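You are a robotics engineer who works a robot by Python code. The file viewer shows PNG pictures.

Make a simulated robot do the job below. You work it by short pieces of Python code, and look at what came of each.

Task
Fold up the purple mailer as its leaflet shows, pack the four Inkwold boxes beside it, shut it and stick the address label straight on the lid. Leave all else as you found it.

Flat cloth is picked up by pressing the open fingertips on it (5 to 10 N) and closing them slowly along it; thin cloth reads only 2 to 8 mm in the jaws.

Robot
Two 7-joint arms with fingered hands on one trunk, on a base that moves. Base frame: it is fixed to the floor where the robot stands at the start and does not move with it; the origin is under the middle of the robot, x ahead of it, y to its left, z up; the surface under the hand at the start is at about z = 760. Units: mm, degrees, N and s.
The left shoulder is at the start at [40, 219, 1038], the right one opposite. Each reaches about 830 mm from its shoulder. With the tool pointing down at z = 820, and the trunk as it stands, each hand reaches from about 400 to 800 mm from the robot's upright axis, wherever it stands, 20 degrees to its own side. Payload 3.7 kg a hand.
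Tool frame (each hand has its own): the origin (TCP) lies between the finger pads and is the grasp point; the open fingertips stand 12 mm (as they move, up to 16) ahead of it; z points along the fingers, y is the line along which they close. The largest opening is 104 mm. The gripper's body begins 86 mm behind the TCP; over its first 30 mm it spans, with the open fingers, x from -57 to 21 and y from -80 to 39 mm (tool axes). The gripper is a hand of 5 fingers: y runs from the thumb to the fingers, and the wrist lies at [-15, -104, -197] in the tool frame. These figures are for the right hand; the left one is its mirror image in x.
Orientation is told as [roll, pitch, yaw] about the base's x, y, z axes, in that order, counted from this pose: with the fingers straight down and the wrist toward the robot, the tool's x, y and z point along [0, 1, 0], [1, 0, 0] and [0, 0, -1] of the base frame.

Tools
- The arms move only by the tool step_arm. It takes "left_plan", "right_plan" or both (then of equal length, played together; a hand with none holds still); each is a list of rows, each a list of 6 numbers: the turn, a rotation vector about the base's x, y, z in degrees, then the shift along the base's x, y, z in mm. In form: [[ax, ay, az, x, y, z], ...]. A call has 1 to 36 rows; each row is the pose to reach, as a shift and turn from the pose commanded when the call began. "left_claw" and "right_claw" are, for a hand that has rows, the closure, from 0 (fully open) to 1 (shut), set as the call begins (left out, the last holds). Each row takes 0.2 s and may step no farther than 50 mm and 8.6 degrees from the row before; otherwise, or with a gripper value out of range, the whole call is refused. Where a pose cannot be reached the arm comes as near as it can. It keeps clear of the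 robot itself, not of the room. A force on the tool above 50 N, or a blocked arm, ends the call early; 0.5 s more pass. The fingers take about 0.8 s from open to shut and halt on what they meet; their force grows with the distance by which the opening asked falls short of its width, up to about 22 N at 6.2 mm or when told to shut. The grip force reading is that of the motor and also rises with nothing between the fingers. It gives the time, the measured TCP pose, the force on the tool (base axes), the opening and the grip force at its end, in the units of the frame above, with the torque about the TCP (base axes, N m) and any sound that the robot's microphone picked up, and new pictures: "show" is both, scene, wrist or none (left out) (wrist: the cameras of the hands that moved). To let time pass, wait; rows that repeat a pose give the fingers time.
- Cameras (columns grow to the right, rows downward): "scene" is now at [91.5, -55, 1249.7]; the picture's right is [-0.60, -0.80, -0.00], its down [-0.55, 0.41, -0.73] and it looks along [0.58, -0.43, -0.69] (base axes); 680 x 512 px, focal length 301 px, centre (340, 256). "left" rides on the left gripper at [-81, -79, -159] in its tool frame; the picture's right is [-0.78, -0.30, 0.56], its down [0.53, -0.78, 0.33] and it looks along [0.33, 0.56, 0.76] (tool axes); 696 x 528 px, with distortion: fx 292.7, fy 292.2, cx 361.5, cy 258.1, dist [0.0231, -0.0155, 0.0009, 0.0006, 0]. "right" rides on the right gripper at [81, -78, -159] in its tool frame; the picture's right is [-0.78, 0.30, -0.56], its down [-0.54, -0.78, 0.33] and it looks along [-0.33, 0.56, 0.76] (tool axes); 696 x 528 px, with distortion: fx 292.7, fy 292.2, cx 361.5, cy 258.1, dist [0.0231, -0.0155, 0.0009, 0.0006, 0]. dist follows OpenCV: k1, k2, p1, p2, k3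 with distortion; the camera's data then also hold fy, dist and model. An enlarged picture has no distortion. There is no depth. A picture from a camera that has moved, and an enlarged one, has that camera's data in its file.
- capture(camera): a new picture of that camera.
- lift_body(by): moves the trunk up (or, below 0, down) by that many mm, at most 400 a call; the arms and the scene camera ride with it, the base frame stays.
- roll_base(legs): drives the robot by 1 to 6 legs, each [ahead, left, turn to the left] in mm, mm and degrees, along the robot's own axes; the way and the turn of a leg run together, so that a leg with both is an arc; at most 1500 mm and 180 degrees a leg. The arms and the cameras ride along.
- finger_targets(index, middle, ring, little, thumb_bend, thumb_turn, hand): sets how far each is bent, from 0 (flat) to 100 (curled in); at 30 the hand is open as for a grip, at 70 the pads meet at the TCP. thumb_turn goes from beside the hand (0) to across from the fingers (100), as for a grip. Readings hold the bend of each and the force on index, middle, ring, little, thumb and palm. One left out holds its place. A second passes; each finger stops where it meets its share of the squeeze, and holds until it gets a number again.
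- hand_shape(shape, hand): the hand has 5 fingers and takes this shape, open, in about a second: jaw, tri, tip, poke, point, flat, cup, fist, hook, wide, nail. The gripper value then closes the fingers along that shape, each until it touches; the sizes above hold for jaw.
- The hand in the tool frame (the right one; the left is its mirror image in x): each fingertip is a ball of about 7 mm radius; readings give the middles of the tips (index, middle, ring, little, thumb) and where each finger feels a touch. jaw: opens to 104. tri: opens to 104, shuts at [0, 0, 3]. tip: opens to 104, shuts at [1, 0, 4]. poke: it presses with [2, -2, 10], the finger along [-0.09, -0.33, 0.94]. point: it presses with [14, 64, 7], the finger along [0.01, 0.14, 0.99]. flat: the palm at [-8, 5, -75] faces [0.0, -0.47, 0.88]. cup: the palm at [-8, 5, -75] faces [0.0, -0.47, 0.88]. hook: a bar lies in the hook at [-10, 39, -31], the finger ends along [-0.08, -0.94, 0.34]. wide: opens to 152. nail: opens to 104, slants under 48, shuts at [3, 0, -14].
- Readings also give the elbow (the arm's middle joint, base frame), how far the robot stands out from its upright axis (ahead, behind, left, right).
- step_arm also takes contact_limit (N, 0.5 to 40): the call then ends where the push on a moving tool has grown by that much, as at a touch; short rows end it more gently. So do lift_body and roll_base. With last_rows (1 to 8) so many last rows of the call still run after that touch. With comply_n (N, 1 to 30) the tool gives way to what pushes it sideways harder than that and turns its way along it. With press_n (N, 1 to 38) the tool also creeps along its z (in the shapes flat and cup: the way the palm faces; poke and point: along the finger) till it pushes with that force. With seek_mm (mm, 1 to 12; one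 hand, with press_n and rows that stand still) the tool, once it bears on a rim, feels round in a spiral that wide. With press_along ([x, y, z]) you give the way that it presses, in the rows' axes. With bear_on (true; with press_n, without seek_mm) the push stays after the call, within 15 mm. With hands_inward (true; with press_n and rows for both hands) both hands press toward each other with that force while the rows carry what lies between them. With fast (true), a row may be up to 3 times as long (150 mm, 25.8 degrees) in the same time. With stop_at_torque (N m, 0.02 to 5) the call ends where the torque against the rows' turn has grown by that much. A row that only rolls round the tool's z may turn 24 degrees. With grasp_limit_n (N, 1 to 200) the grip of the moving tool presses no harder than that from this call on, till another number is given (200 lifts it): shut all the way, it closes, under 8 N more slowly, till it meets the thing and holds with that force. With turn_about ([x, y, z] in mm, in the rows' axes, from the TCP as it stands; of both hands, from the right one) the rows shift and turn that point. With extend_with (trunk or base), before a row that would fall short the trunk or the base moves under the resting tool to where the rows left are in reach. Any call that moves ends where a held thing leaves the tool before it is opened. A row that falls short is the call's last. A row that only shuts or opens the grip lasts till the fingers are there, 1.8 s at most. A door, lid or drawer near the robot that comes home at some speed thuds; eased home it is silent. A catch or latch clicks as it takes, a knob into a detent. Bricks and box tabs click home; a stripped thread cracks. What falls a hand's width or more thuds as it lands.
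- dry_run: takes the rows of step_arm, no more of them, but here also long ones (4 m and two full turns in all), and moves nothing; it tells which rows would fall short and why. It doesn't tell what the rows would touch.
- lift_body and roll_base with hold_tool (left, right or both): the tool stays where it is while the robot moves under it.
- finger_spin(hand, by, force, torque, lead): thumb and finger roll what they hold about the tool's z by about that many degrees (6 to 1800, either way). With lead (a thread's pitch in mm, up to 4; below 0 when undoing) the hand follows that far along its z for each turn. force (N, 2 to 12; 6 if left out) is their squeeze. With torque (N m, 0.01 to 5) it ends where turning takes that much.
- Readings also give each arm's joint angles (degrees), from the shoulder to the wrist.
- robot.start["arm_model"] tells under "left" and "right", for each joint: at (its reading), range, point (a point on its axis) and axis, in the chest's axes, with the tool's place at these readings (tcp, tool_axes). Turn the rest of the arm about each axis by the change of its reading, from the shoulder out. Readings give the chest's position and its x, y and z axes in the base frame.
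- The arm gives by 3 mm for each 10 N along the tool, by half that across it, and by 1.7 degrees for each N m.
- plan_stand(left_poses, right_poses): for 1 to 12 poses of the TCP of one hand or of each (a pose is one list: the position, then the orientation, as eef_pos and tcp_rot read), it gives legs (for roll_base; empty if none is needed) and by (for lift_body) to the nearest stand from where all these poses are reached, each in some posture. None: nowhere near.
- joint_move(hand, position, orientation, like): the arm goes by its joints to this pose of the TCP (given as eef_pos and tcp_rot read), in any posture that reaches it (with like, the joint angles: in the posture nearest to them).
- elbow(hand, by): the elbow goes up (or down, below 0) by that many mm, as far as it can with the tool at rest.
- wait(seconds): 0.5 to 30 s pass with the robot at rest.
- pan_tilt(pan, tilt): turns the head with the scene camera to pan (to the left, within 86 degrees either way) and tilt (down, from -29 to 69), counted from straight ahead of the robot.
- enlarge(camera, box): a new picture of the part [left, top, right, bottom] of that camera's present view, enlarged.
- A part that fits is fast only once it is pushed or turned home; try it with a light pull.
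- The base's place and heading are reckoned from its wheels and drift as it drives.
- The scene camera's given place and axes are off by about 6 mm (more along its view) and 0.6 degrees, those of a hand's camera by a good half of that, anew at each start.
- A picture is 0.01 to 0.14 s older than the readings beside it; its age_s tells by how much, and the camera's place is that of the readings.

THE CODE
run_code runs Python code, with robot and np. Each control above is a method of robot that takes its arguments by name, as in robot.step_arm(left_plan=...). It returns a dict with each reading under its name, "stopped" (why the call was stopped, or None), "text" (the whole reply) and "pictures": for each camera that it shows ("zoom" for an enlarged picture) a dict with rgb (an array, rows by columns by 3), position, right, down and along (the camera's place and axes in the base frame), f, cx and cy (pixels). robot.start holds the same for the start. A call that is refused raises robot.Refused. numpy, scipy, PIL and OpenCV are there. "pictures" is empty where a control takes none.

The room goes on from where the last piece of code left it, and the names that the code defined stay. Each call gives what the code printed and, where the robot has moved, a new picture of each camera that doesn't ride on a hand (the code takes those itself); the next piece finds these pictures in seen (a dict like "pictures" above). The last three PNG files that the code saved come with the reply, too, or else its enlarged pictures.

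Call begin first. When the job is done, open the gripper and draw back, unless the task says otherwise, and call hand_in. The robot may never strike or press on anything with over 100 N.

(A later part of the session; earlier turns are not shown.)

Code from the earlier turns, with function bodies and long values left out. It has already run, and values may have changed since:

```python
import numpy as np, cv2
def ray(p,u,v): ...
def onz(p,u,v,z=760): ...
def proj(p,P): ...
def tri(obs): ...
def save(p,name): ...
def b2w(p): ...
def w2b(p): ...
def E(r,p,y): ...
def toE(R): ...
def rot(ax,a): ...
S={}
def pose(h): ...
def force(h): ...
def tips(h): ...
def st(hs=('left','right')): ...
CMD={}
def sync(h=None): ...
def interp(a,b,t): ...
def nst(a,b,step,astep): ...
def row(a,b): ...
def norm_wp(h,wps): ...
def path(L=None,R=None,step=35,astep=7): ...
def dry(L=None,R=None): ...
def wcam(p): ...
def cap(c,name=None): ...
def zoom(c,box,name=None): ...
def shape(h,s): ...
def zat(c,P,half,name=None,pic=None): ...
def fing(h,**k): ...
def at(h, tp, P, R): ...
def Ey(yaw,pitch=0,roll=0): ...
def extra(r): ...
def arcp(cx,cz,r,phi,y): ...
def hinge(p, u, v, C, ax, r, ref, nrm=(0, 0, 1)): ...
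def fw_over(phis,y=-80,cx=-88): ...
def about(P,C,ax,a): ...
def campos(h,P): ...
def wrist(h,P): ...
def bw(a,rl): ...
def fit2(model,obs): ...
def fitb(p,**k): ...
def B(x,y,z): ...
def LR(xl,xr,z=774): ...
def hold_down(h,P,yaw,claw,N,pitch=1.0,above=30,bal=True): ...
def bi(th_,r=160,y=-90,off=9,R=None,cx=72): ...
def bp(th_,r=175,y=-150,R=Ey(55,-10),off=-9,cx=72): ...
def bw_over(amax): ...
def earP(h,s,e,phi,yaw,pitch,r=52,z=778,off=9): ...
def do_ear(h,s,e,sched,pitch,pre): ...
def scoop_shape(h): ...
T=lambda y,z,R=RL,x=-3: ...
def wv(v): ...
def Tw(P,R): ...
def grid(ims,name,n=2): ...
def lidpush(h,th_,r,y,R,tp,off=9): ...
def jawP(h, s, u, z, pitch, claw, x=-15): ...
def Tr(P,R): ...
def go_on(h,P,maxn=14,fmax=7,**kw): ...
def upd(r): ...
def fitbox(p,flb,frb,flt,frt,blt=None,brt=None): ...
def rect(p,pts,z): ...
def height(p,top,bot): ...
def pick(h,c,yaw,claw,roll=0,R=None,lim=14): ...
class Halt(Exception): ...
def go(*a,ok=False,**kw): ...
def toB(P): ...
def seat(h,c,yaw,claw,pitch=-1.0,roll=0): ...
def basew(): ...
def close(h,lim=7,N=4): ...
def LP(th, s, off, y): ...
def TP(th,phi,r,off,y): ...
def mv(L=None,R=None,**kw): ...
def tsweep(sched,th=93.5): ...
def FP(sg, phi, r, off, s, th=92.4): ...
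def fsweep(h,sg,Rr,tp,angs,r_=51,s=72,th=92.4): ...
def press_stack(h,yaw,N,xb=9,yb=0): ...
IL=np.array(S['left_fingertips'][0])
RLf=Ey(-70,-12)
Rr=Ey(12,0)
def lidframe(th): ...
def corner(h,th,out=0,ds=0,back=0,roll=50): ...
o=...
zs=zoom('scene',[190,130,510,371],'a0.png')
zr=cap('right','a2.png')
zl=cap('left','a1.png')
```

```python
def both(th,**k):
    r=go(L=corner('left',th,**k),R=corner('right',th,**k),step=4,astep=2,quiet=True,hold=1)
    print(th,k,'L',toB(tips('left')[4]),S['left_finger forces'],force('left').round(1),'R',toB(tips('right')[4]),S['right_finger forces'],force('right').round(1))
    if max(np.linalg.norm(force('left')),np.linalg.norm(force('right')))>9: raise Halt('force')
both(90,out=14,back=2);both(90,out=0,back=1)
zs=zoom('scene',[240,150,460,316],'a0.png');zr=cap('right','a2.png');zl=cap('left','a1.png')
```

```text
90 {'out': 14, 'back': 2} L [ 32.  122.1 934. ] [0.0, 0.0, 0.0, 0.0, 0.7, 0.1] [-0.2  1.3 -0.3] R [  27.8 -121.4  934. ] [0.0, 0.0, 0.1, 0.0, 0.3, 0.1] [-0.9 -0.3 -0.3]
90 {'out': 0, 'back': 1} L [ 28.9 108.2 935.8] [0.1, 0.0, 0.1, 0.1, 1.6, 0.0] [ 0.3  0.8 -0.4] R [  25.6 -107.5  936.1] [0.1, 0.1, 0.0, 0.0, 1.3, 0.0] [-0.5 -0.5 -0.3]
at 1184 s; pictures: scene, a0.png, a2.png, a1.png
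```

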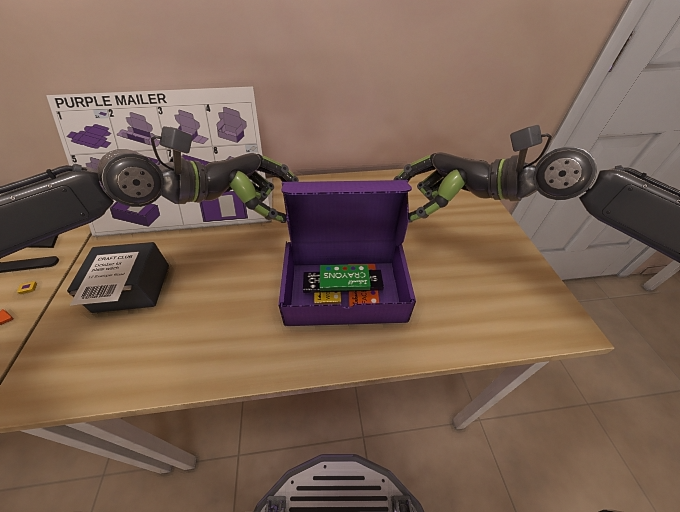

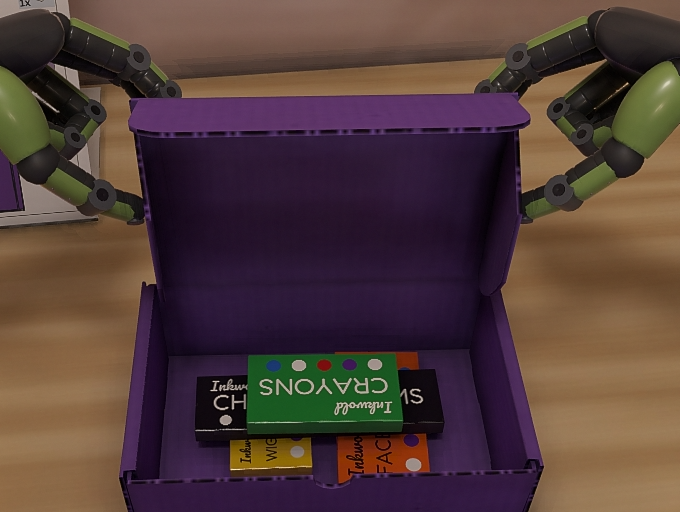

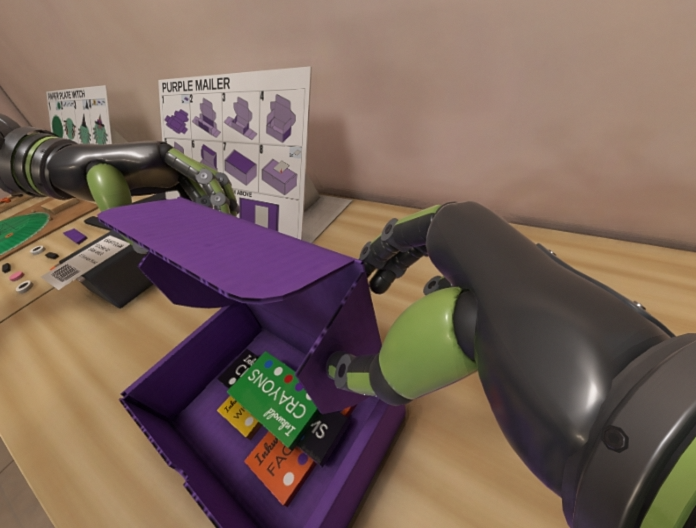

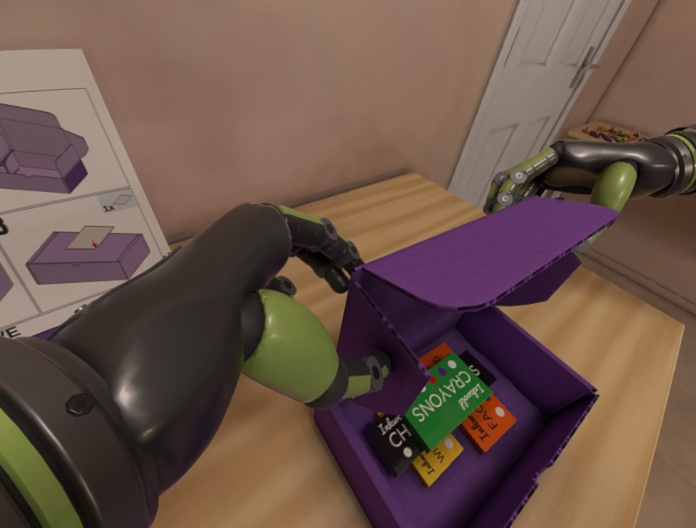

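```python
both(82,out=-2,ds=-2);both(74,out=-2,ds=-5);both(66,out=-2,ds=-8)
zs=zoom('scene',[240,170,460,336],'a0.png');zr=cap('right','a2.png');zl=cap('left','a1.png')
```

```text
82 {'out': -2, 'ds': -2} L [ 14.7 105.6 927.3] [0.0, 0.0, 0.0, 0.0, 1.3, 0.0] [-0.   0.2  0.7] R [  15.8 -103.1  926.4] [0.0, 0.0, 0.1, 0.1, 1.1, 0.0] [-0.  -1.3  0. ]
74 {'out': -2, 'ds': -5} L [  4.2 105.9 914.7] [0.0, 0.0, 0.0, 0.0, 0.9, 0.0] [0.4 1.6 0.3] R [   2.6 -107.1  913. ] [1.4, 0.0, 0.1, 0.1, 1.0, 0.1] [ 0.6 -0.8  1. ]
66 {'out': -2, 'ds': -8} L [ -5.6 105.7 902.7] [0.1, 0.1, 0.0, 0.0, 1.1, 0.0] [-0.9  1.6 -0.2] R [  -6.4 -105.9  902.3] [2.2, 0.0, 0.0, 0.1, 1.2, 0.0] [ 1.3 -1.4  2.5]
at 1189 s; pictures: scene, a0.png, a2.png, a1.png
```

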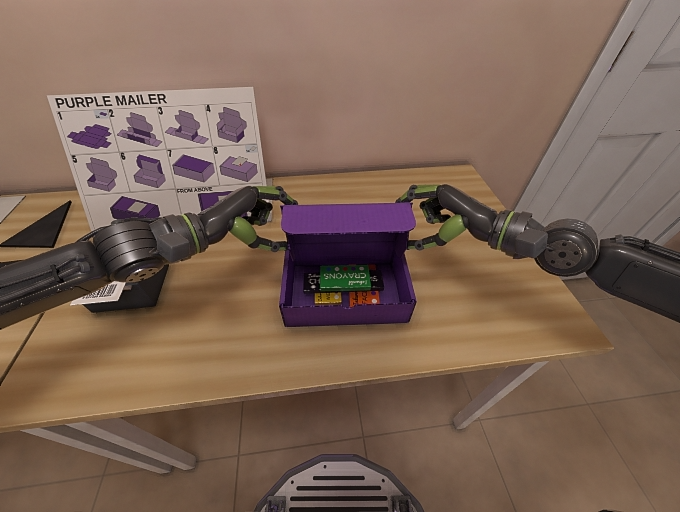

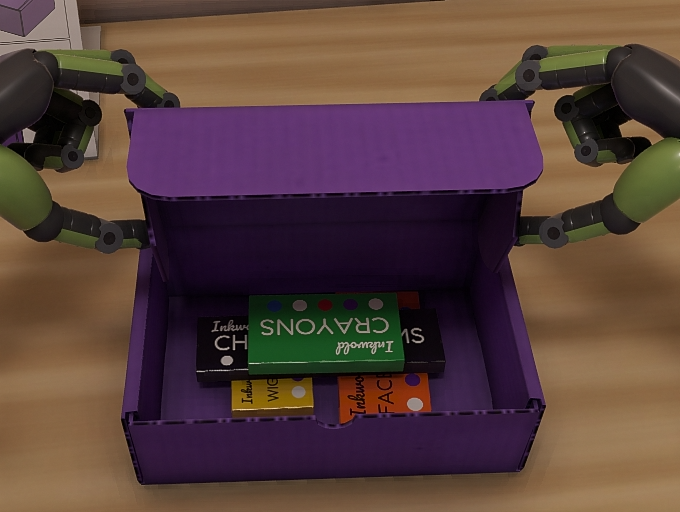

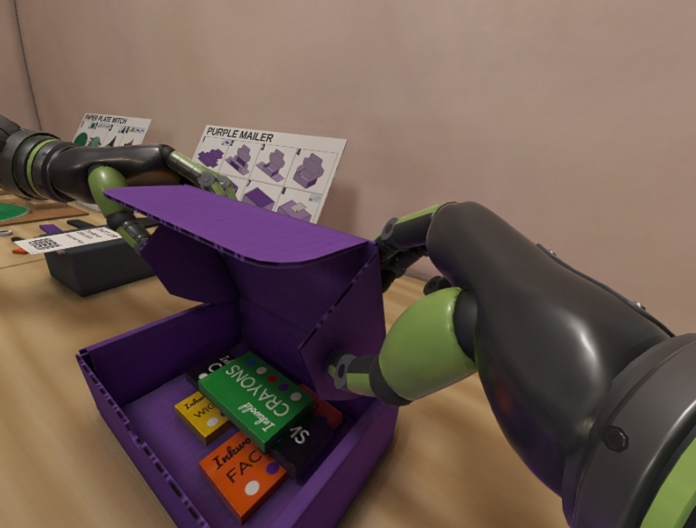

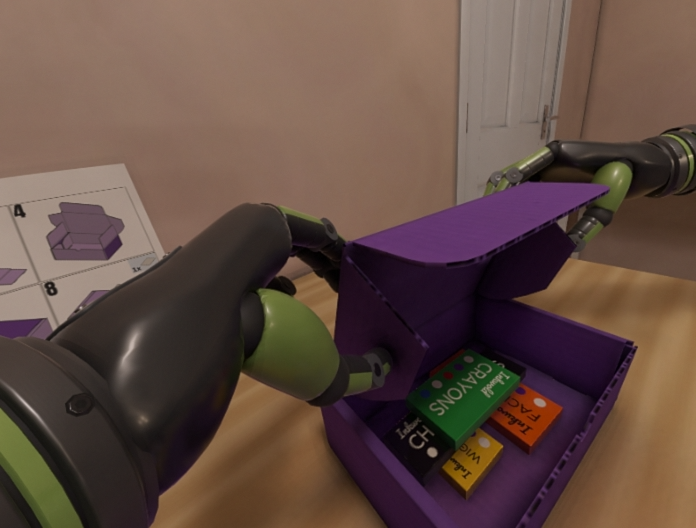

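```python
both(58,out=-2,ds=-10);both(50,out=-2,ds=-10);both(42,out=-1.5,ds=-8)
zs=zoom('scene',[240,190,460,356],'a0.png');zr=cap('right','a2.png');zl=cap('left','a1.png')
```

```text
58 {'out': -2, 'ds': -10} L [-13.2 107.8 888.4] [0.0, 0.0, 0.0, 0.0, 1.1, 0.0] [-0.8  0.8 -0.1] R [ -13.9 -103.9  889.1] [2.6, 0.0, 0.0, 0.0, 1.2, 0.1] [ 0.6 -1.9  2.1]
50 {'out': -2, 'ds': -10} L [-20.4 107.7 875.2] [0.1, 0.0, 0.1, 0.0, 0.8, 0.1] [0.5 0.9 0.4] R [ -20.2 -103.3  876.8] [1.8, 0.1, 0.1, 0.0, 1.2, 0.1] [ 0.6 -0.7  2. ]
42 {'out': -1.5, 'ds': -8} L [-27.5 105.3 863. ] [0.0, 0.0, 0.0, 0.0, 1.2, 0.1] [-0.8  1.5 -1.1] R [ -26.2 -103.7  864. ] [2.2, 0.0, 0.1, 0.1, 1.3, 0.0] [ 1.7 -1.4  2. ]
at 1194 s; pictures: scene, a0.png, a2.png, a1.png
```

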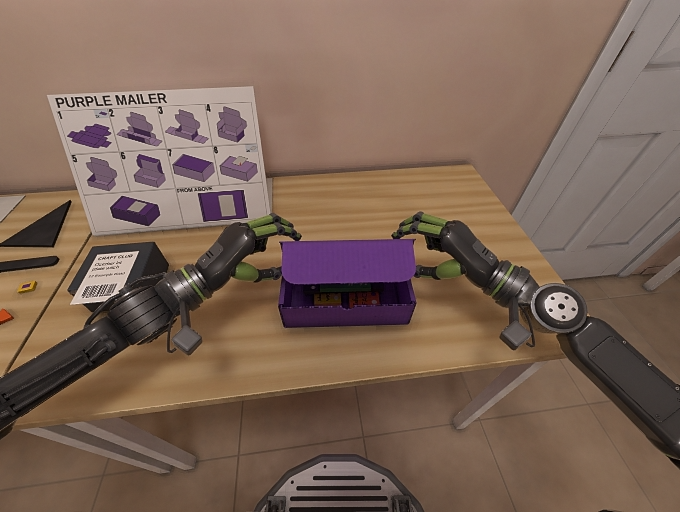

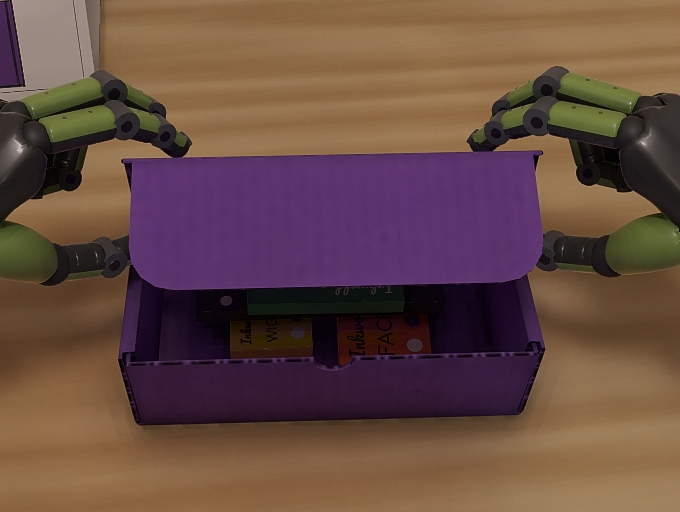

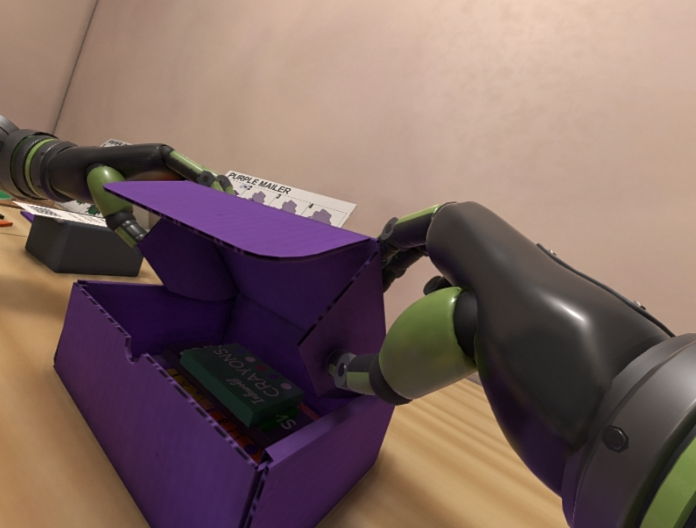

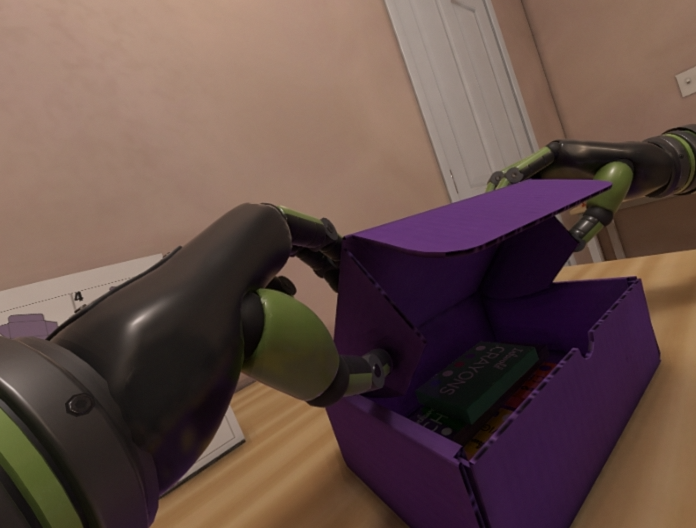

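```python
both(41,out=10,ds=-8)
r=mv(L=[corner('left',43,out=60,ds=-4,back=4),([-10,215,950],Ey(-50,0))],quiet=True,step=20)
for th in (44,48,52,56):
    r=go(R=corner('right',th,out=10,ds=-8),step=4,astep=2,quiet=True,hold=2)
    print(th,S['right_finger forces'])
    if max(S['right_finger forces'][:2])<0.25: break
zs=zoom('scene',[240,190,460,356],'a0.png');zr=cap('right','a2.png');zl=cap('left','a1.png')
```

```text
41 {'out': 10, 'ds': -8} L [-27.4 116.5 861.6] [0.5, 0.0, 0.0, 0.0, 0.1, 0.0] [ 0.6  0.  -0.2] R [ -28.  -115.   863.2] [1.7, 0.1, 0.0, 0.0, 0.2, 0.0] [0.4 0.4 1.3]
44 [0.7, 0.0, 0.0, 0.1, 0.0, 0.1]
48 [0.3, 0.0, 0.0, 0.1, 0.6, 0.1]
52 [0.0, 0.0, 0.0, 0.1, 0.4, 0.0]
at 1203 s; pictures: scene, a0.png, a2.png, a1.png
```

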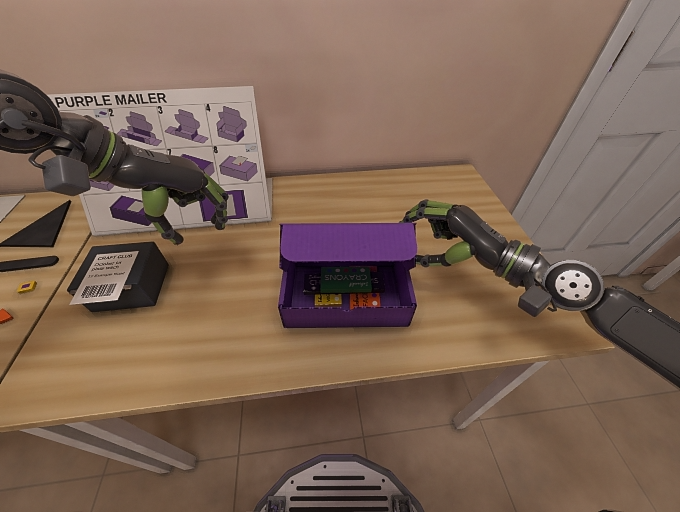

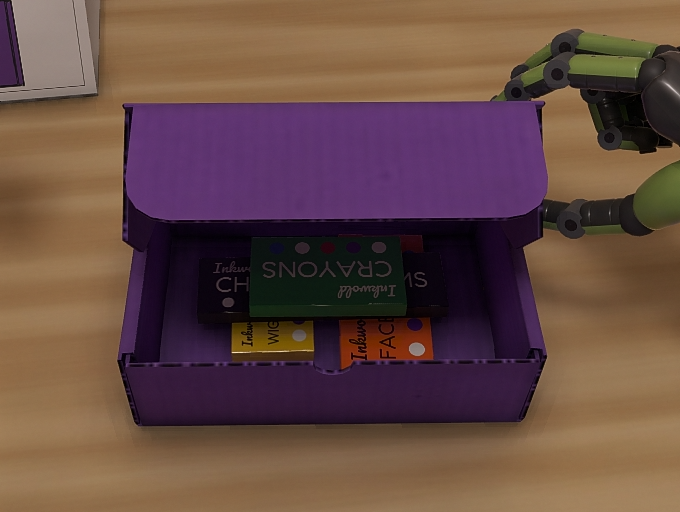

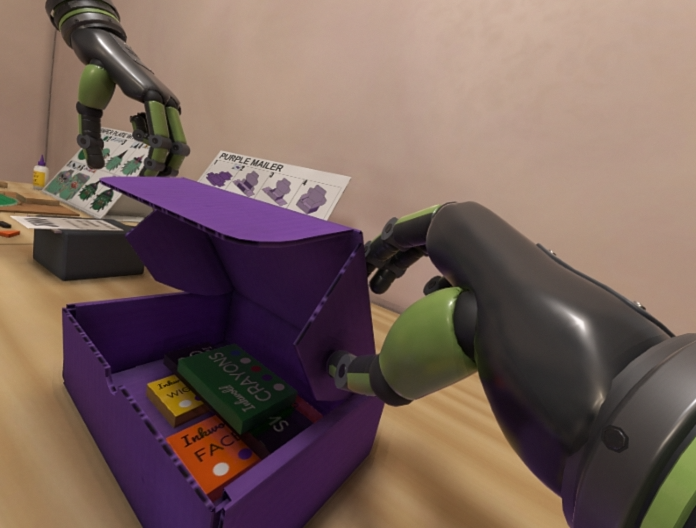

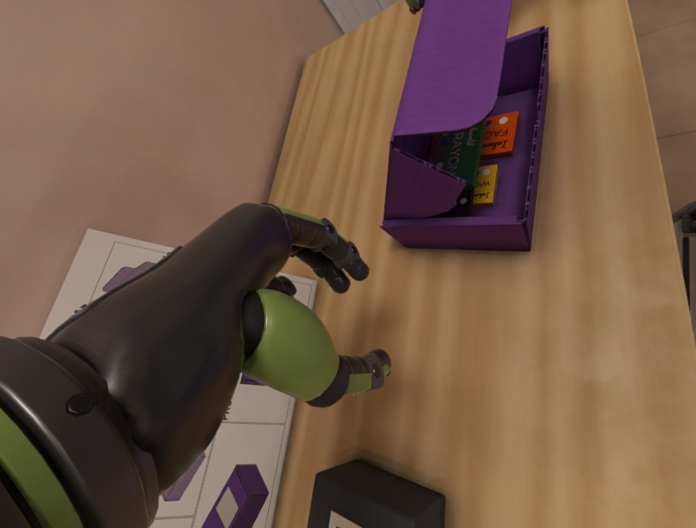

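```python
r=go(R=corner('right',41,out=10,ds=-8),step=4,astep=2,quiet=True)
r=go(R=corner('right',36,out=13,ds=0),step=4,astep=2,quiet=True);print(S['right_finger forces'],force('right'))
r=mv(R=[corner('right',40,out=35,ds=0,back=3),corner('right',44,out=80,ds=0,back=4),([10,-260,920],Ey(65,0))],quiet=True,step=15)
r=mv(L=([60,215,930],Ey(-60,0)),R=([90,-260,920],Ey(65,0)),quiet=True)
r=upd(robot.roll_base(legs=[[-80,0,0]]));print(r['stopped'],basew())
sync('left');sync('right');st()
upd(robot.pan_tilt(pan=0,tilt=46))
zs=zat('scene',B(0,0,850),105,'a0.png');zr=cap('right','a2.png');zl=cap('left','a1.png')
```

```text
[1.2, 0.1, 0.0, 0.0, 0.0, 0.0] [ 1.19 -0.2   1.1 ]
None (np.float64(-515.3043608884916), np.float64(-18.401512147190335), 1.3999999999999986)
left p [-17.6 214.8 928.9] e [  0.    0.1 -59.7] F [ 0.2 -0.9  0.1] w 46.3 ff [0.0, 0.0, 0.1, 0.0, 0.0, 0.0] j [ 121   54 -122   95  -53   51  145]
right p [  13.2 -261.6  919.2] e [-0.1 -0.1 64.8] F [-0.3  1.   0.1] w 47.3 ff [0.1, 0.0, 0.1, 0.1, 0.0, 0.0] j [ 65  48 -38  86  91 -89 -33]
at 1216 s; pictures: scene, a0.png, a2.png, a1.png
```

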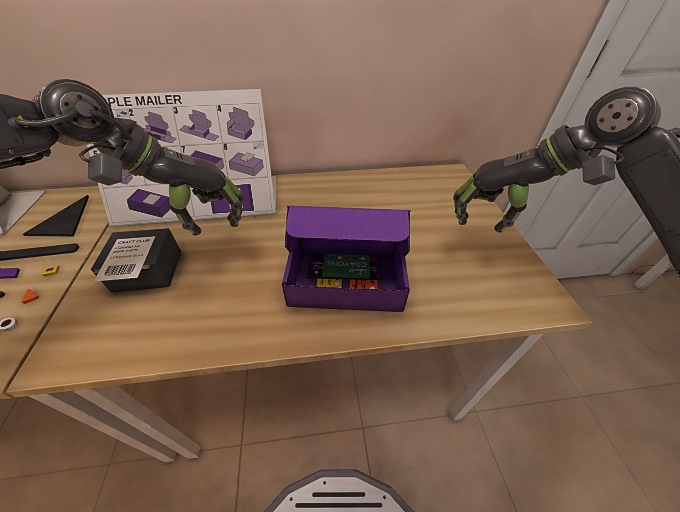

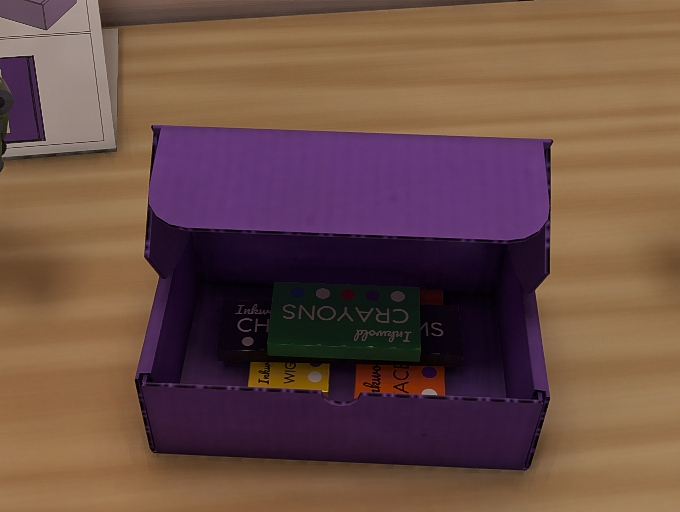

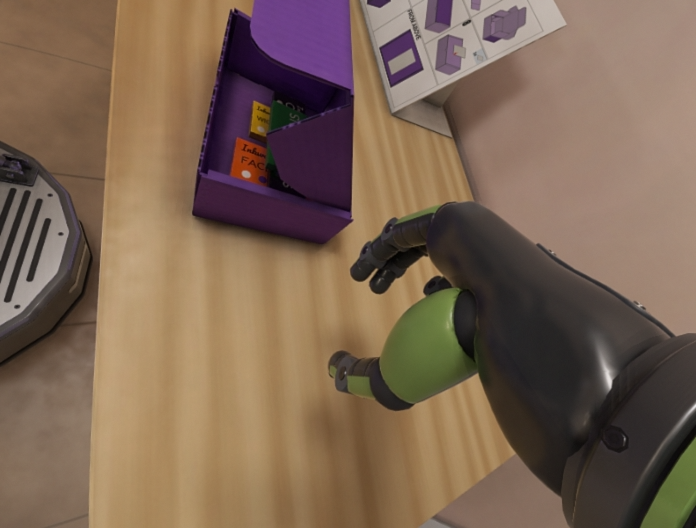

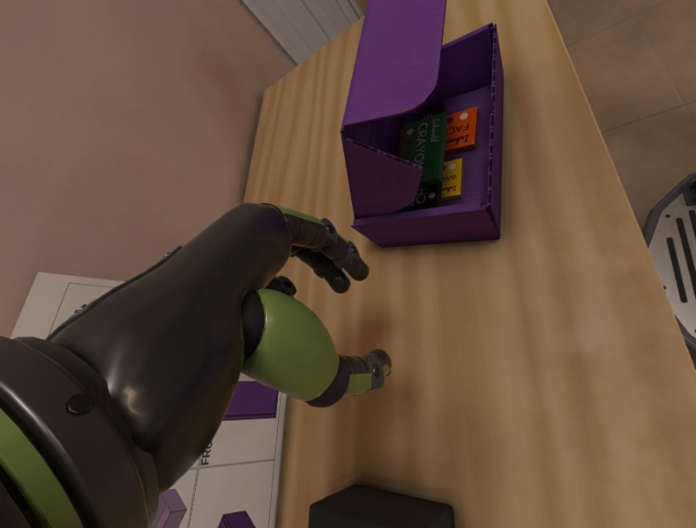

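```python
o=[onz(zr,192,213,761),onz(zr,323,243,761),onz(zl,500,237,761),onz(zl,383,246,761)]
ft=fit2([(-76.5,-115),(76.5,-115),(-76.5,115),(76.5,115)],o);print(np.round(o,1),ft)
print(fitbox(zs,(151,451),(530,468),(135,380),(549,397)))
BC=ft[0].copy();BA=float(ft[1])
for k,v in {'lidR':[(zs,553,141),(zr,353,95)],'lidL':[(zs,151,126),(zl,342,127)],'flapR tip':[(zs,550,243),(zr,267,133)],'flapL tip':[(zs,146,232),(zl,421,167)]}.items():
    P,e=tri(v);Q=toB(P);print(k,Q,np.round(e,1),np.degrees(np.arctan2(Q[2]-835,72-Q[0])),np.hypot(Q[2]-835,72-Q[0]))
def tuckpose(th,phi,r_=45,y=0,lift=0,tilt=27):
    T=TP(th,phi,r_,9,y)
    o,es,ew,ey=lidframe(th)
    a=np.radians(tilt)
    zv=-es*np.cos(a)+ew*np.sin(a);yv=-es*np.sin(a)-ew*np.cos(a)
    return at('right',[0,-31.7,3.5],T-ew*lift,np.array([np.cross(yv,zv),yv,zv]).T)
o,es,ew,ey=lidframe(35)
P,Rm=tuckpose(35,108);print(toE(Rm),[((np.array(t)@Rm.T+P-o)@np.array([es,ew,ey]).T).round(0).tolist() for t in S['right_fingertips']])
dry(R=[tuckpose(55,60,lift=20),tuckpose(45,80),tuckpose(35,108),tuckpose(20,108)],L=[(B(120,130,850),Ey(-60,0)),(B(90,10,850),Ey(-60,0)),(B(90,10,815),Ey(-60,0)),(B(90,10,815),Ey(-60,0))])
```

```text
[[ -81.9 -132.7  761. ]
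 [  70.4 -136.9  761. ]
 [ -69.3   96.2  761. ]
 [  82.1   92.   761. ]] (array([  0.35, -20.38]), np.float64(-2.5908989560661433), np.float64(1.811768250606292))
[[-65.2, 101.9], [-71.8, -132.6], [-66.9, 101.4], [-73.2, -132.0]]
(array([  7.22, -17.42]), np.float64(-1.5730965109525923), np.float64(2.369464292678913))
lidR [  -2.8 -102.   960.3] [1.1 1.1] 59.164180711019284 145.92850989439995
lidL [ -5.4 105.7 963.4] [1.1 1.1] 58.918270169622076 149.92438093919213
flapR tip [ -38.4 -109.   912.1] [9.4 9.4] 34.92927616868866 134.65723151765746
flapL tip [-40.  110.5 911.9] [5.3 5.3] 34.47377063315196 135.85878698118864
[  0.   -28.    -2.59] [[110.0, -9.0, 9.0], [109.0, -10.0, -9.0], [178.0, -3.0, -25.0], [185.0, -5.0, -35.0], [138.0, 46.0, 1.0]]
every row is in reach
left fingertips at the last pose, as now bent (base frame): [[477.0, -612.0, 812.0], [495.0, -613.0, 812.0], [513.0, -576.0, 871.0], [524.0, -576.0, 878.0], [489.0, -550.0, 813.0]]
right fingertips at the last pose, as now bent (base frame): [[391.0, -515.0, 882.0], [380.0, -530.0, 882.0], [316.0, -504.0, 900.0], [306.0, -511.0, 904.0], [348.0, -496.0, 841.0]]
at 1216 s; pictures: scene
```

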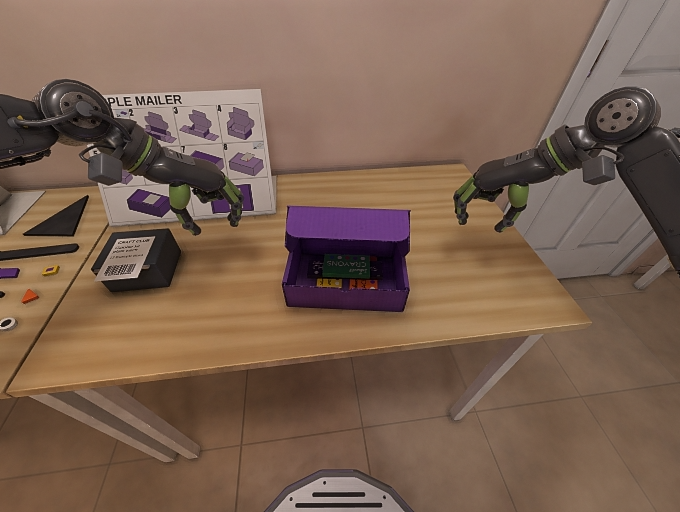

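```python
BC=np.array([1.5,-19.5]);BA=-2.1;HX=72.
shape('right','jaw')
RB=Ey(-81+BA,0)
r=mv(L=[(B(60,215,900),Ey(-70,0)),(B(115,150,870),RB),(B(105,0,860),RB),(B(100,0,818),RB),(B(89.5,0,818),RB)],lc=0.5,step=25)
print([toB(t) for t in tips('left')])
r=mv(R=[([-60,-240,960],Ey(40,0)),([-110,-80,1010],Ey(5,0)),(tuckpose(59,70)[0]+[-35,0,55],tuckpose(59,70)[1])],rc=0.25,step=30)
print([toB(t) for t in tips('right')])
zs=zat('scene',B(0,0,850),105,'a0.png');zr=cap('right','a2.png');zl=cap('left','a1.png')
```

```text
left p [ 90.1 -23.7 818.3] e [ -0.2  -0.1 -83.1] F [0.8 0.5 0.6] w 51.0 ff [0.0, 0.0, 0.0, 0.0, 0.0, 0.0] j [  92    5 -108   40  -42   59  117]
[array([ 85.9, -34.8, 814.2]), array([102.3, -31.8, 814.8]), array([112.4,   9.9, 872.6]), array([123.6,  12.2, 880.3]), array([ 83.5,  31.5, 815. ])]
right p [ -49.7  -18.1 1018.8] e [-0.4 -3.9 -2.5] F [0.6 0.2 0.1] w 78.7 ff [0.0, 0.1, 0.0, 0.0, 0.1, 0.1] j [ 107   19  -80  107   68 -101   87]
[array([  -5.7,    5.1, 1018.1]), array([  -4.5,  -12.5, 1017.2]), array([  -5.6,  -29. , 1021. ]), array([  -4.7,  -43.6, 1036.2]), array([ -97.6,   -0.1, 1012.1])]
at 1225 s; pictures: scene, a0.png, a2.png, a1.png
```

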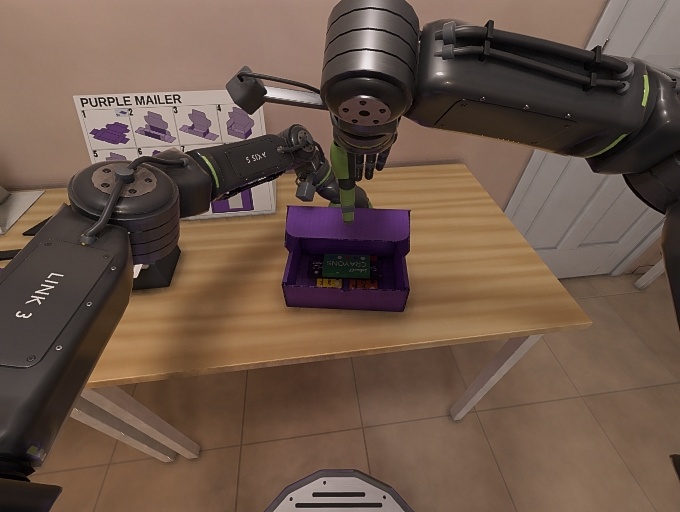

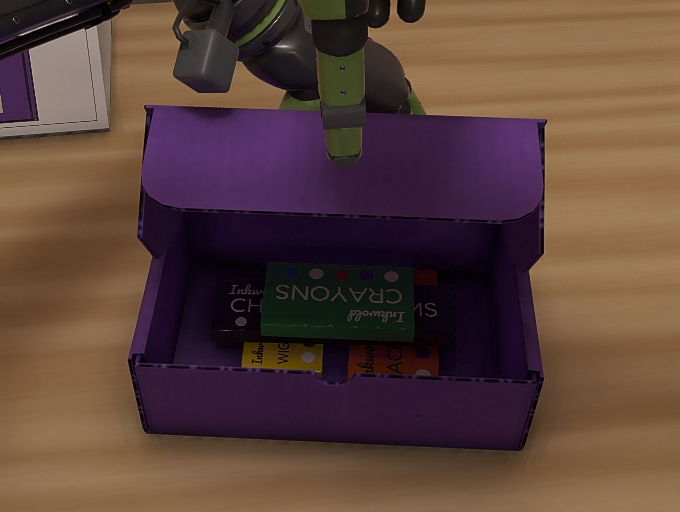

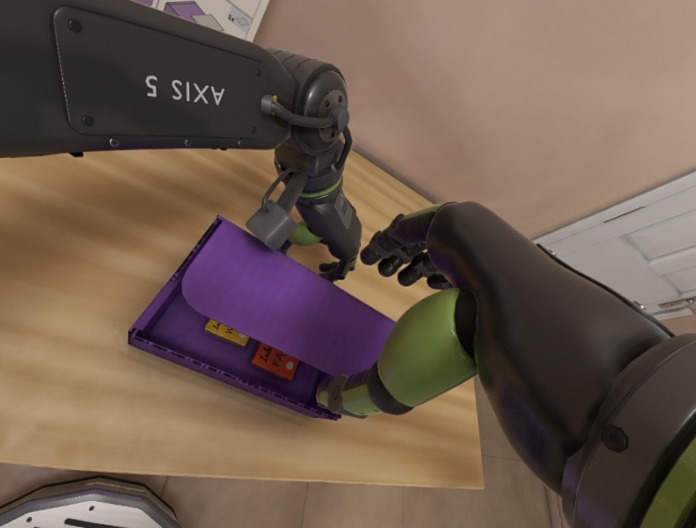

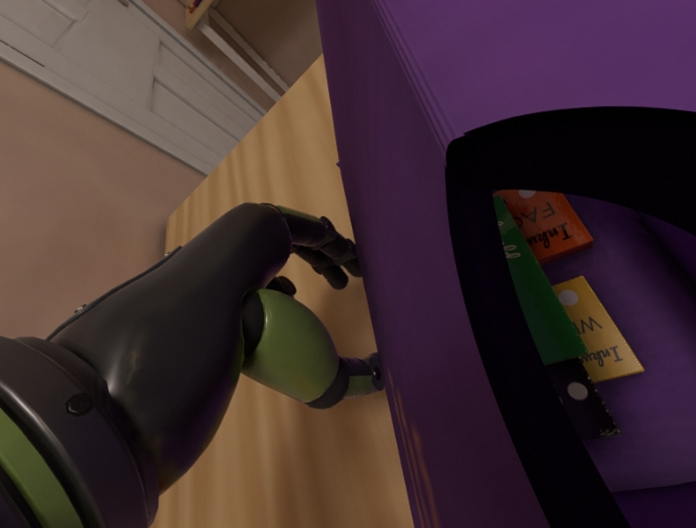

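```python
r=go(R=(None,),rc=0.54,hold=3,quiet=True);print(S['right_fingertips'])
TT=np.array(S['right_fingertips'][4]);DD=S['right_fingertips'][0][1]-TT[1];print(DD)
def tuckpose(th,phi,r_=45,y=0,back=0):
    T=TP(th,phi,r_,9,y)
    o,es,ew,ey=lidframe(th)
    a=np.arccos(min(1,((T-o)@ew+9.5)/DD))
    zv=-es*np.cos(a)+ew*np.sin(a);yv=-es*np.sin(a)-ew*np.cos(a)
    return at('right',TT,T-zv*back,np.array([np.cross(yv,zv),yv,zv]).T)
def tk(th,phi,**k):
    r=go(R=tuckpose(th,phi,**k),step=4,astep=2.5,quiet=True,hold=1)
    print(th,phi,'T',toB(tips('right')[4]),S['right_finger forces'],force('right').round(1),'L',S['left_finger forces'],force('left').round(1))
    if max(np.linalg.norm(force('left')),np.linalg.norm(force('right')))>11: raise Halt('force')
r=mv(R=[tuckpose(59,66,back=40),tuckpose(59,66,back=10)],step=15,quiet=True)
tk(58,68);tk(51,78);tk(44,90);tk(38,100);tk(33,106)
zs=zat('scene',B(-30,0,850),95,'a0.png');zr=cap('right','a2.png');zl=cap('left','a1.png')
```

```text
[[5.8, 30.8, 3.8], [-10.8, 30.6, 4.2], [-27.2, 32.4, 0.1], [-43.0, 34.3, -11.8], [0.1, -31.0, 3.1]]
61.8
58 68 T [-51.9  -1.6 958.2] [0.0, 0.1, 0.1, 0.0, 0.7, 0.0] [-0.  -0.7  0.7] L [0.1, 0.0, 0.0, 0.0, 0.1, 0.1] [ 0.4 -1.   0.6]
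51 78 T [-63.7   0.5 934.6] [0.1, 0.0, 0.1, 0.0, 0.8, 0.1] [ 0.1 -0.7  0.1] L [0.0, 0.0, 0.0, 0.1, 0.0, 0.0] [0.1 0.3 0.3]
44 90 T [-70.3  -0.1 909.7] [0.0, 0.1, 0.0, 0.1, 2.4, 0.0] [-2.1 -0.3  3.1] L [0.1, 0.0, 0.1, 0.1, 0.0, 0.1] [-0.3 -0.8  0.5]
38 100 T [-72.5   0.4 888.3] [0.1, 0.0, 0.0, 0.0, 3.1, 0.1] [-1.7 -0.6  1.8] L [0.0, 0.0, 0.0, 0.0, 0.6, 0.0] [ 0.9 -0.7  0.5]
33 106 T [-71.8  -0.1 874.1] [0.0, 0.1, 0.1, 0.1, 3.4, 0.1] [-2.9 -0.5  2.4] L [0.1, 0.0, 0.0, 0.0, 1.3, 0.0] [ 1.6 -0.9  0.7]
at 1236 s; pictures: scene, a0.png, a2.png, a1.png
```

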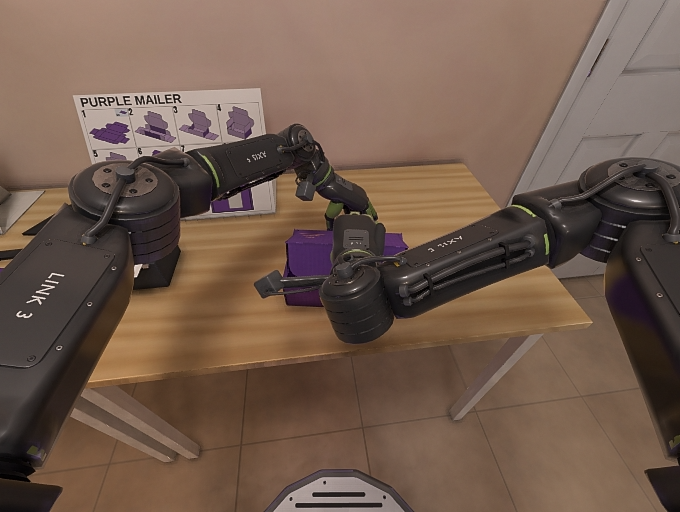

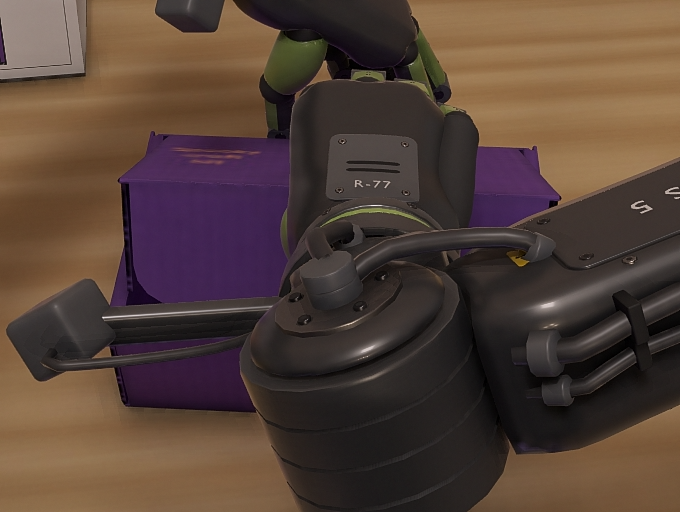

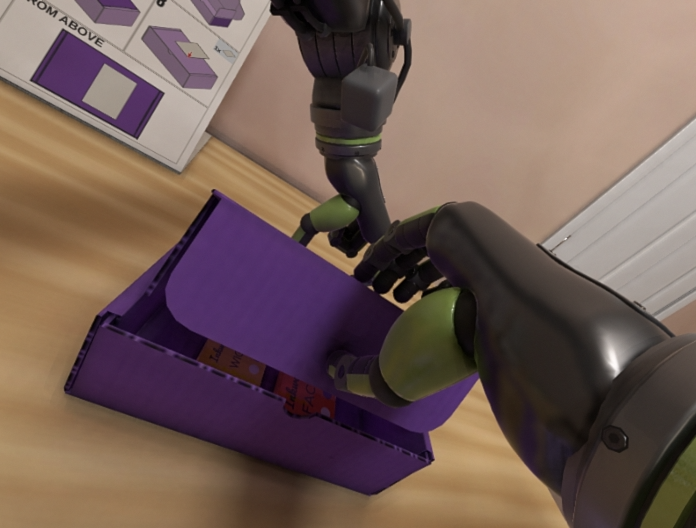

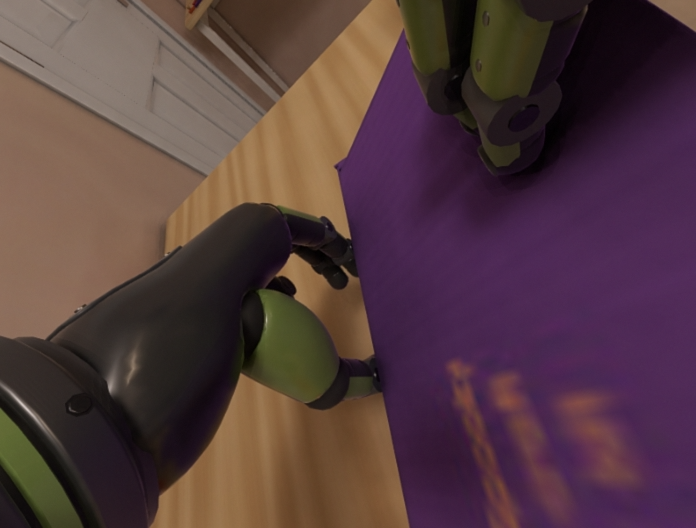

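```python
zr2=zoom('right',[50,180,350,408],'a2.png')
for k,v in {'lidL':[(zs,118,181),(zr,214,190)],'tuck tipL':[(zs,163,302),(zr,186,329)],'flb':[(zs,122,405),(zr,65,391)]}.items():
    P,e=tri(v);Q=toB(P);print(k,Q,np.round(e,1),np.degrees(np.arctan2(Q[2]-835,72-Q[0])),np.hypot(Q[2]-835,72-Q[0]))
def ony(p,u,v,yb):
    o,d=ray(p,u,v);n=B(0,1,0)-B(0,0,0);t=(B(0,yb,0)-o)@n/(d@n);return toB(o+t*d)
print(toB(onz(zr,110,323,834)),toB(onz(zr,280,393,834)),toB(onz(zr,428,461,834)),toB(onz(zr,65,391,761)),toB(onz(zr,374,494,761)))
```

```text
lidL [-33.  110.2 901. ] [0.1 0.1] 32.15229514128234 124.02015965156633
tuck tipL [-96.2  80.4 877.3] [5.5 5.5] 14.11636616708055 173.43739504501326
flb [-110.   105.7  820.1] [1.3 1.3] -4.680260743429605 182.6088990164499
[-82.7 111.  834. ] [-80.2  15.2 834. ] [ -81.5 -112.3  834. ] [-81.  116.2 761. ] [ -76.5 -121.8  761. ]
at 1236 s; pictures: a2.png
```

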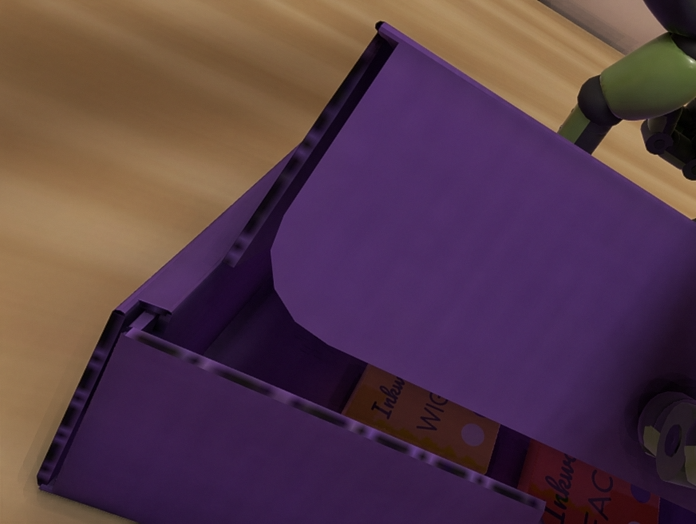

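```python
def toBf(P):
    P=np.array(P,float);a=np.radians(BA);d=P[:2]-np.array(BC)[:2]
    return np.array([d[0]*np.cos(a)+d[1]*np.sin(a),-d[0]*np.sin(a)+d[1]*np.cos(a),P[2]])
EYB=B(0,1,0)-B(0,0,0);FW=B(-1,0,0)-B(0,0,0)
for p,uv in [(zr2,(382,26)),(zs,(118,181)),(zs,(561,198))]:
    print([(a,toB(q)) for a,q in hinge(p,*uv,B(72,0,836),EYB,146,FW)])
th_=31
C=LP(th_,144,0,0)
for p,uv in [(zr2,(300,326)),(zr2,(600,468)),(zs,(165,303))]:
    print([(a,toB(q)) for a,q in hinge(p,*uv,C,EYB,65,FW)])
print(toB(onz(zr2,130,328,836)),toB(onz(zr2,540,504,836)),toB(onz(zr2,38,486,761)))
```

```text
[(31.1, array([-53. , 105.9, 911.4])), (-154.4, array([203.7, 153. , 772.9]))]
[(33.7, array([-49.5, 105.1, 917. ])), (-125.5, array([156.8, 170.9, 717.2]))]
[(34.1, array([ -49. , -102.1,  917.8])), (-126.1, array([ 158.1, -154.5,  718. ]))]
[(-15.6, array([-114. ,   83.8,  891.7])), (-64.8, array([-79.1,  85.5, 850.4]))]
[(-15.4, array([-114.1,   27.5,  891.9])), (-64.9, array([-78.9,   4.9, 850.3]))]
[(0.6, array([-116.4,   72.8,  909.9])), (-79.6, array([-63.2,  87.7, 845.2]))]
[-85.6 112.6 836. ] [-84.9  13.  836. ] [-81.6 116.2 761. ]
at 1236 s; pictures: none, as the robot has not moved
```

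```python
tk(30,108);tk(27,108)
z1=zoom('right',[50,180,450,483],'a1.png')
tk(24,108)
z2=zoom('right',[50,180,450,483],'a2.png')
```

```text
30 108 T [-73.    0.  865.1] [0.0, 0.0, 0.0, 0.1, 3.2, 0.0] [-2.8 -0.5  1.6] L [0.0, 0.1, 0.0, 0.0, 1.5, 0.0] [1.  0.9 0. ]
27 108 T [-72.8  -0.4 857.7] [0.1, 0.1, 0.0, 0.0, 2.5, 0.0] [-1.8  1.2  1.2] L [0.1, 0.0, 0.1, 0.1, 1.4, 0.0] [0.6 0.  0.1]
24 108 T [-74.8   0.2 850.6] [0.1, 0.0, 0.0, 0.0, 2.4, 0.1] [-2.3  0.8  0.7] L [0.0, 0.0, 0.1, 0.0, 1.8, 0.1] [ 2.  -0.6  0.9]
at 1238 s; pictures: scene, a1.png, a2.png
```

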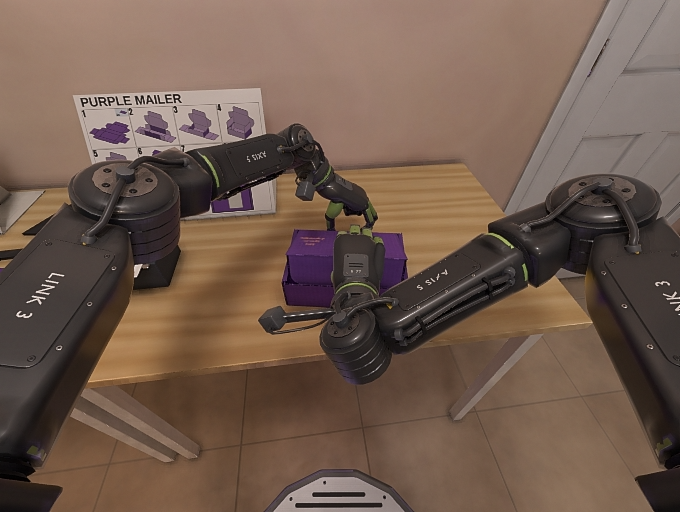

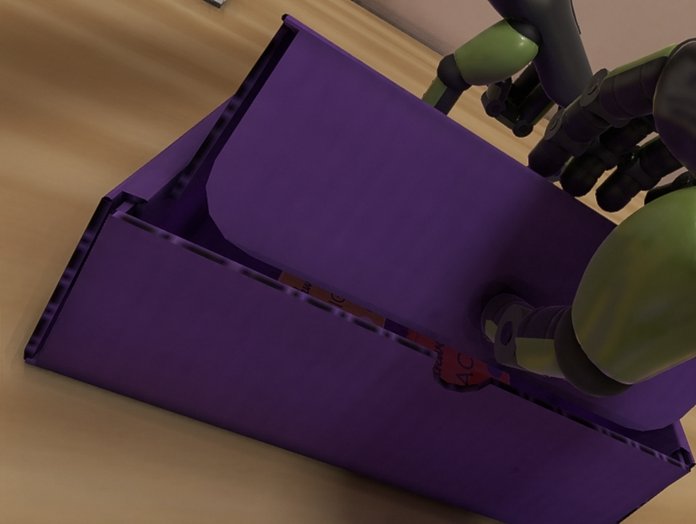

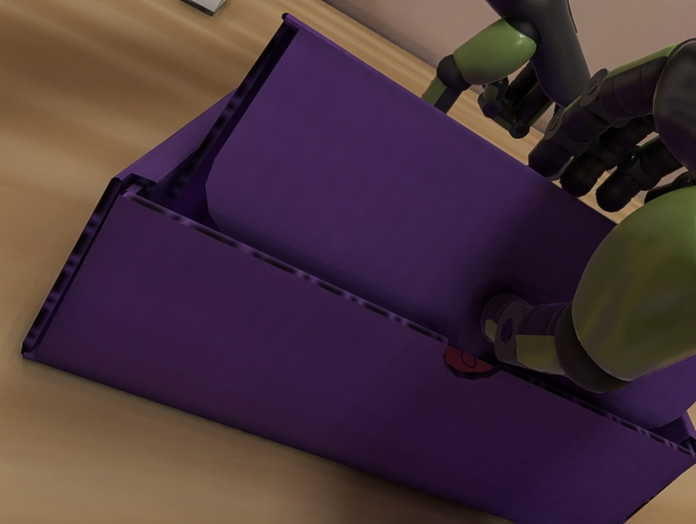

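```python
tk(21.5,107)
FT=np.array(S['right_fingertips'][1])*[0,1,1]
def lp(th,pitch,s=112,off=9,y=0):
    r=go(R=at('right',FT,LP(th,s,off,y),Ey(BA,pitch)),step=3,astep=2.5,quiet=True,hold=1)
    print(th,'F',toB(tips('right')[1]),'T',toB(tips('right')[4]),S['right_finger forces'],force('right').round(1),'L',S['left_finger forces'])
    if max(np.linalg.norm(force('left')),np.linalg.norm(force('right')))>12: raise Halt('force')
print(toE(pose('right')[1]),toB(tips('right')[1]))
lp(19,-30,s=110);lp(15,-18,s=113);lp(9,-6,s=118)
z2=zoom('right',[50,180,450,483],'a2.png');zs=zat('scene',B(-30,0,830),95,'a0.png')
```

```text
21.5 107 T [-75.7  -0.5 843.9] [0.1, 0.0, 0.0, 0.0, 2.6, 0.1] [-2.8  1.2  1.6] L [0.0, 0.0, 0.1, 0.0, 1.6, 0.0] [ 1.7  0.5 -0.3]
[  0.2 -41.9  -1.9] [-28.6 -11.4 884.8]
19 F [-28.1 -10.9 881.6] T [-83.9  -0.3 850.8] [1.0, 2.2, 0.0, 0.0, 0.0, 0.0] [-0.5  0.4  4.1] L [0.1, 0.0, 0.0, 0.1, 1.3, 0.1]
15 F [-33.7  -9.7 876.9] T [-94.6   1.  857.2] [0.2, 2.4, 0.1, 0.1, 0.0, 0.0] [ 0.1 -0.   2.9] L [0.0, 0.0, 0.0, 0.0, 0.1, 0.0]
9 F [-45.2 -12.5 863.8] T [-107.    -0.9  857.2] [0.0, 1.9, 0.1, 0.1, 0.0, 0.0] [ 0.6 -1.3  1.9] L [0.0, 0.1, 0.0, 0.1, 0.1, 0.1]
at 1244 s; pictures: scene, a2.png, a0.png
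```

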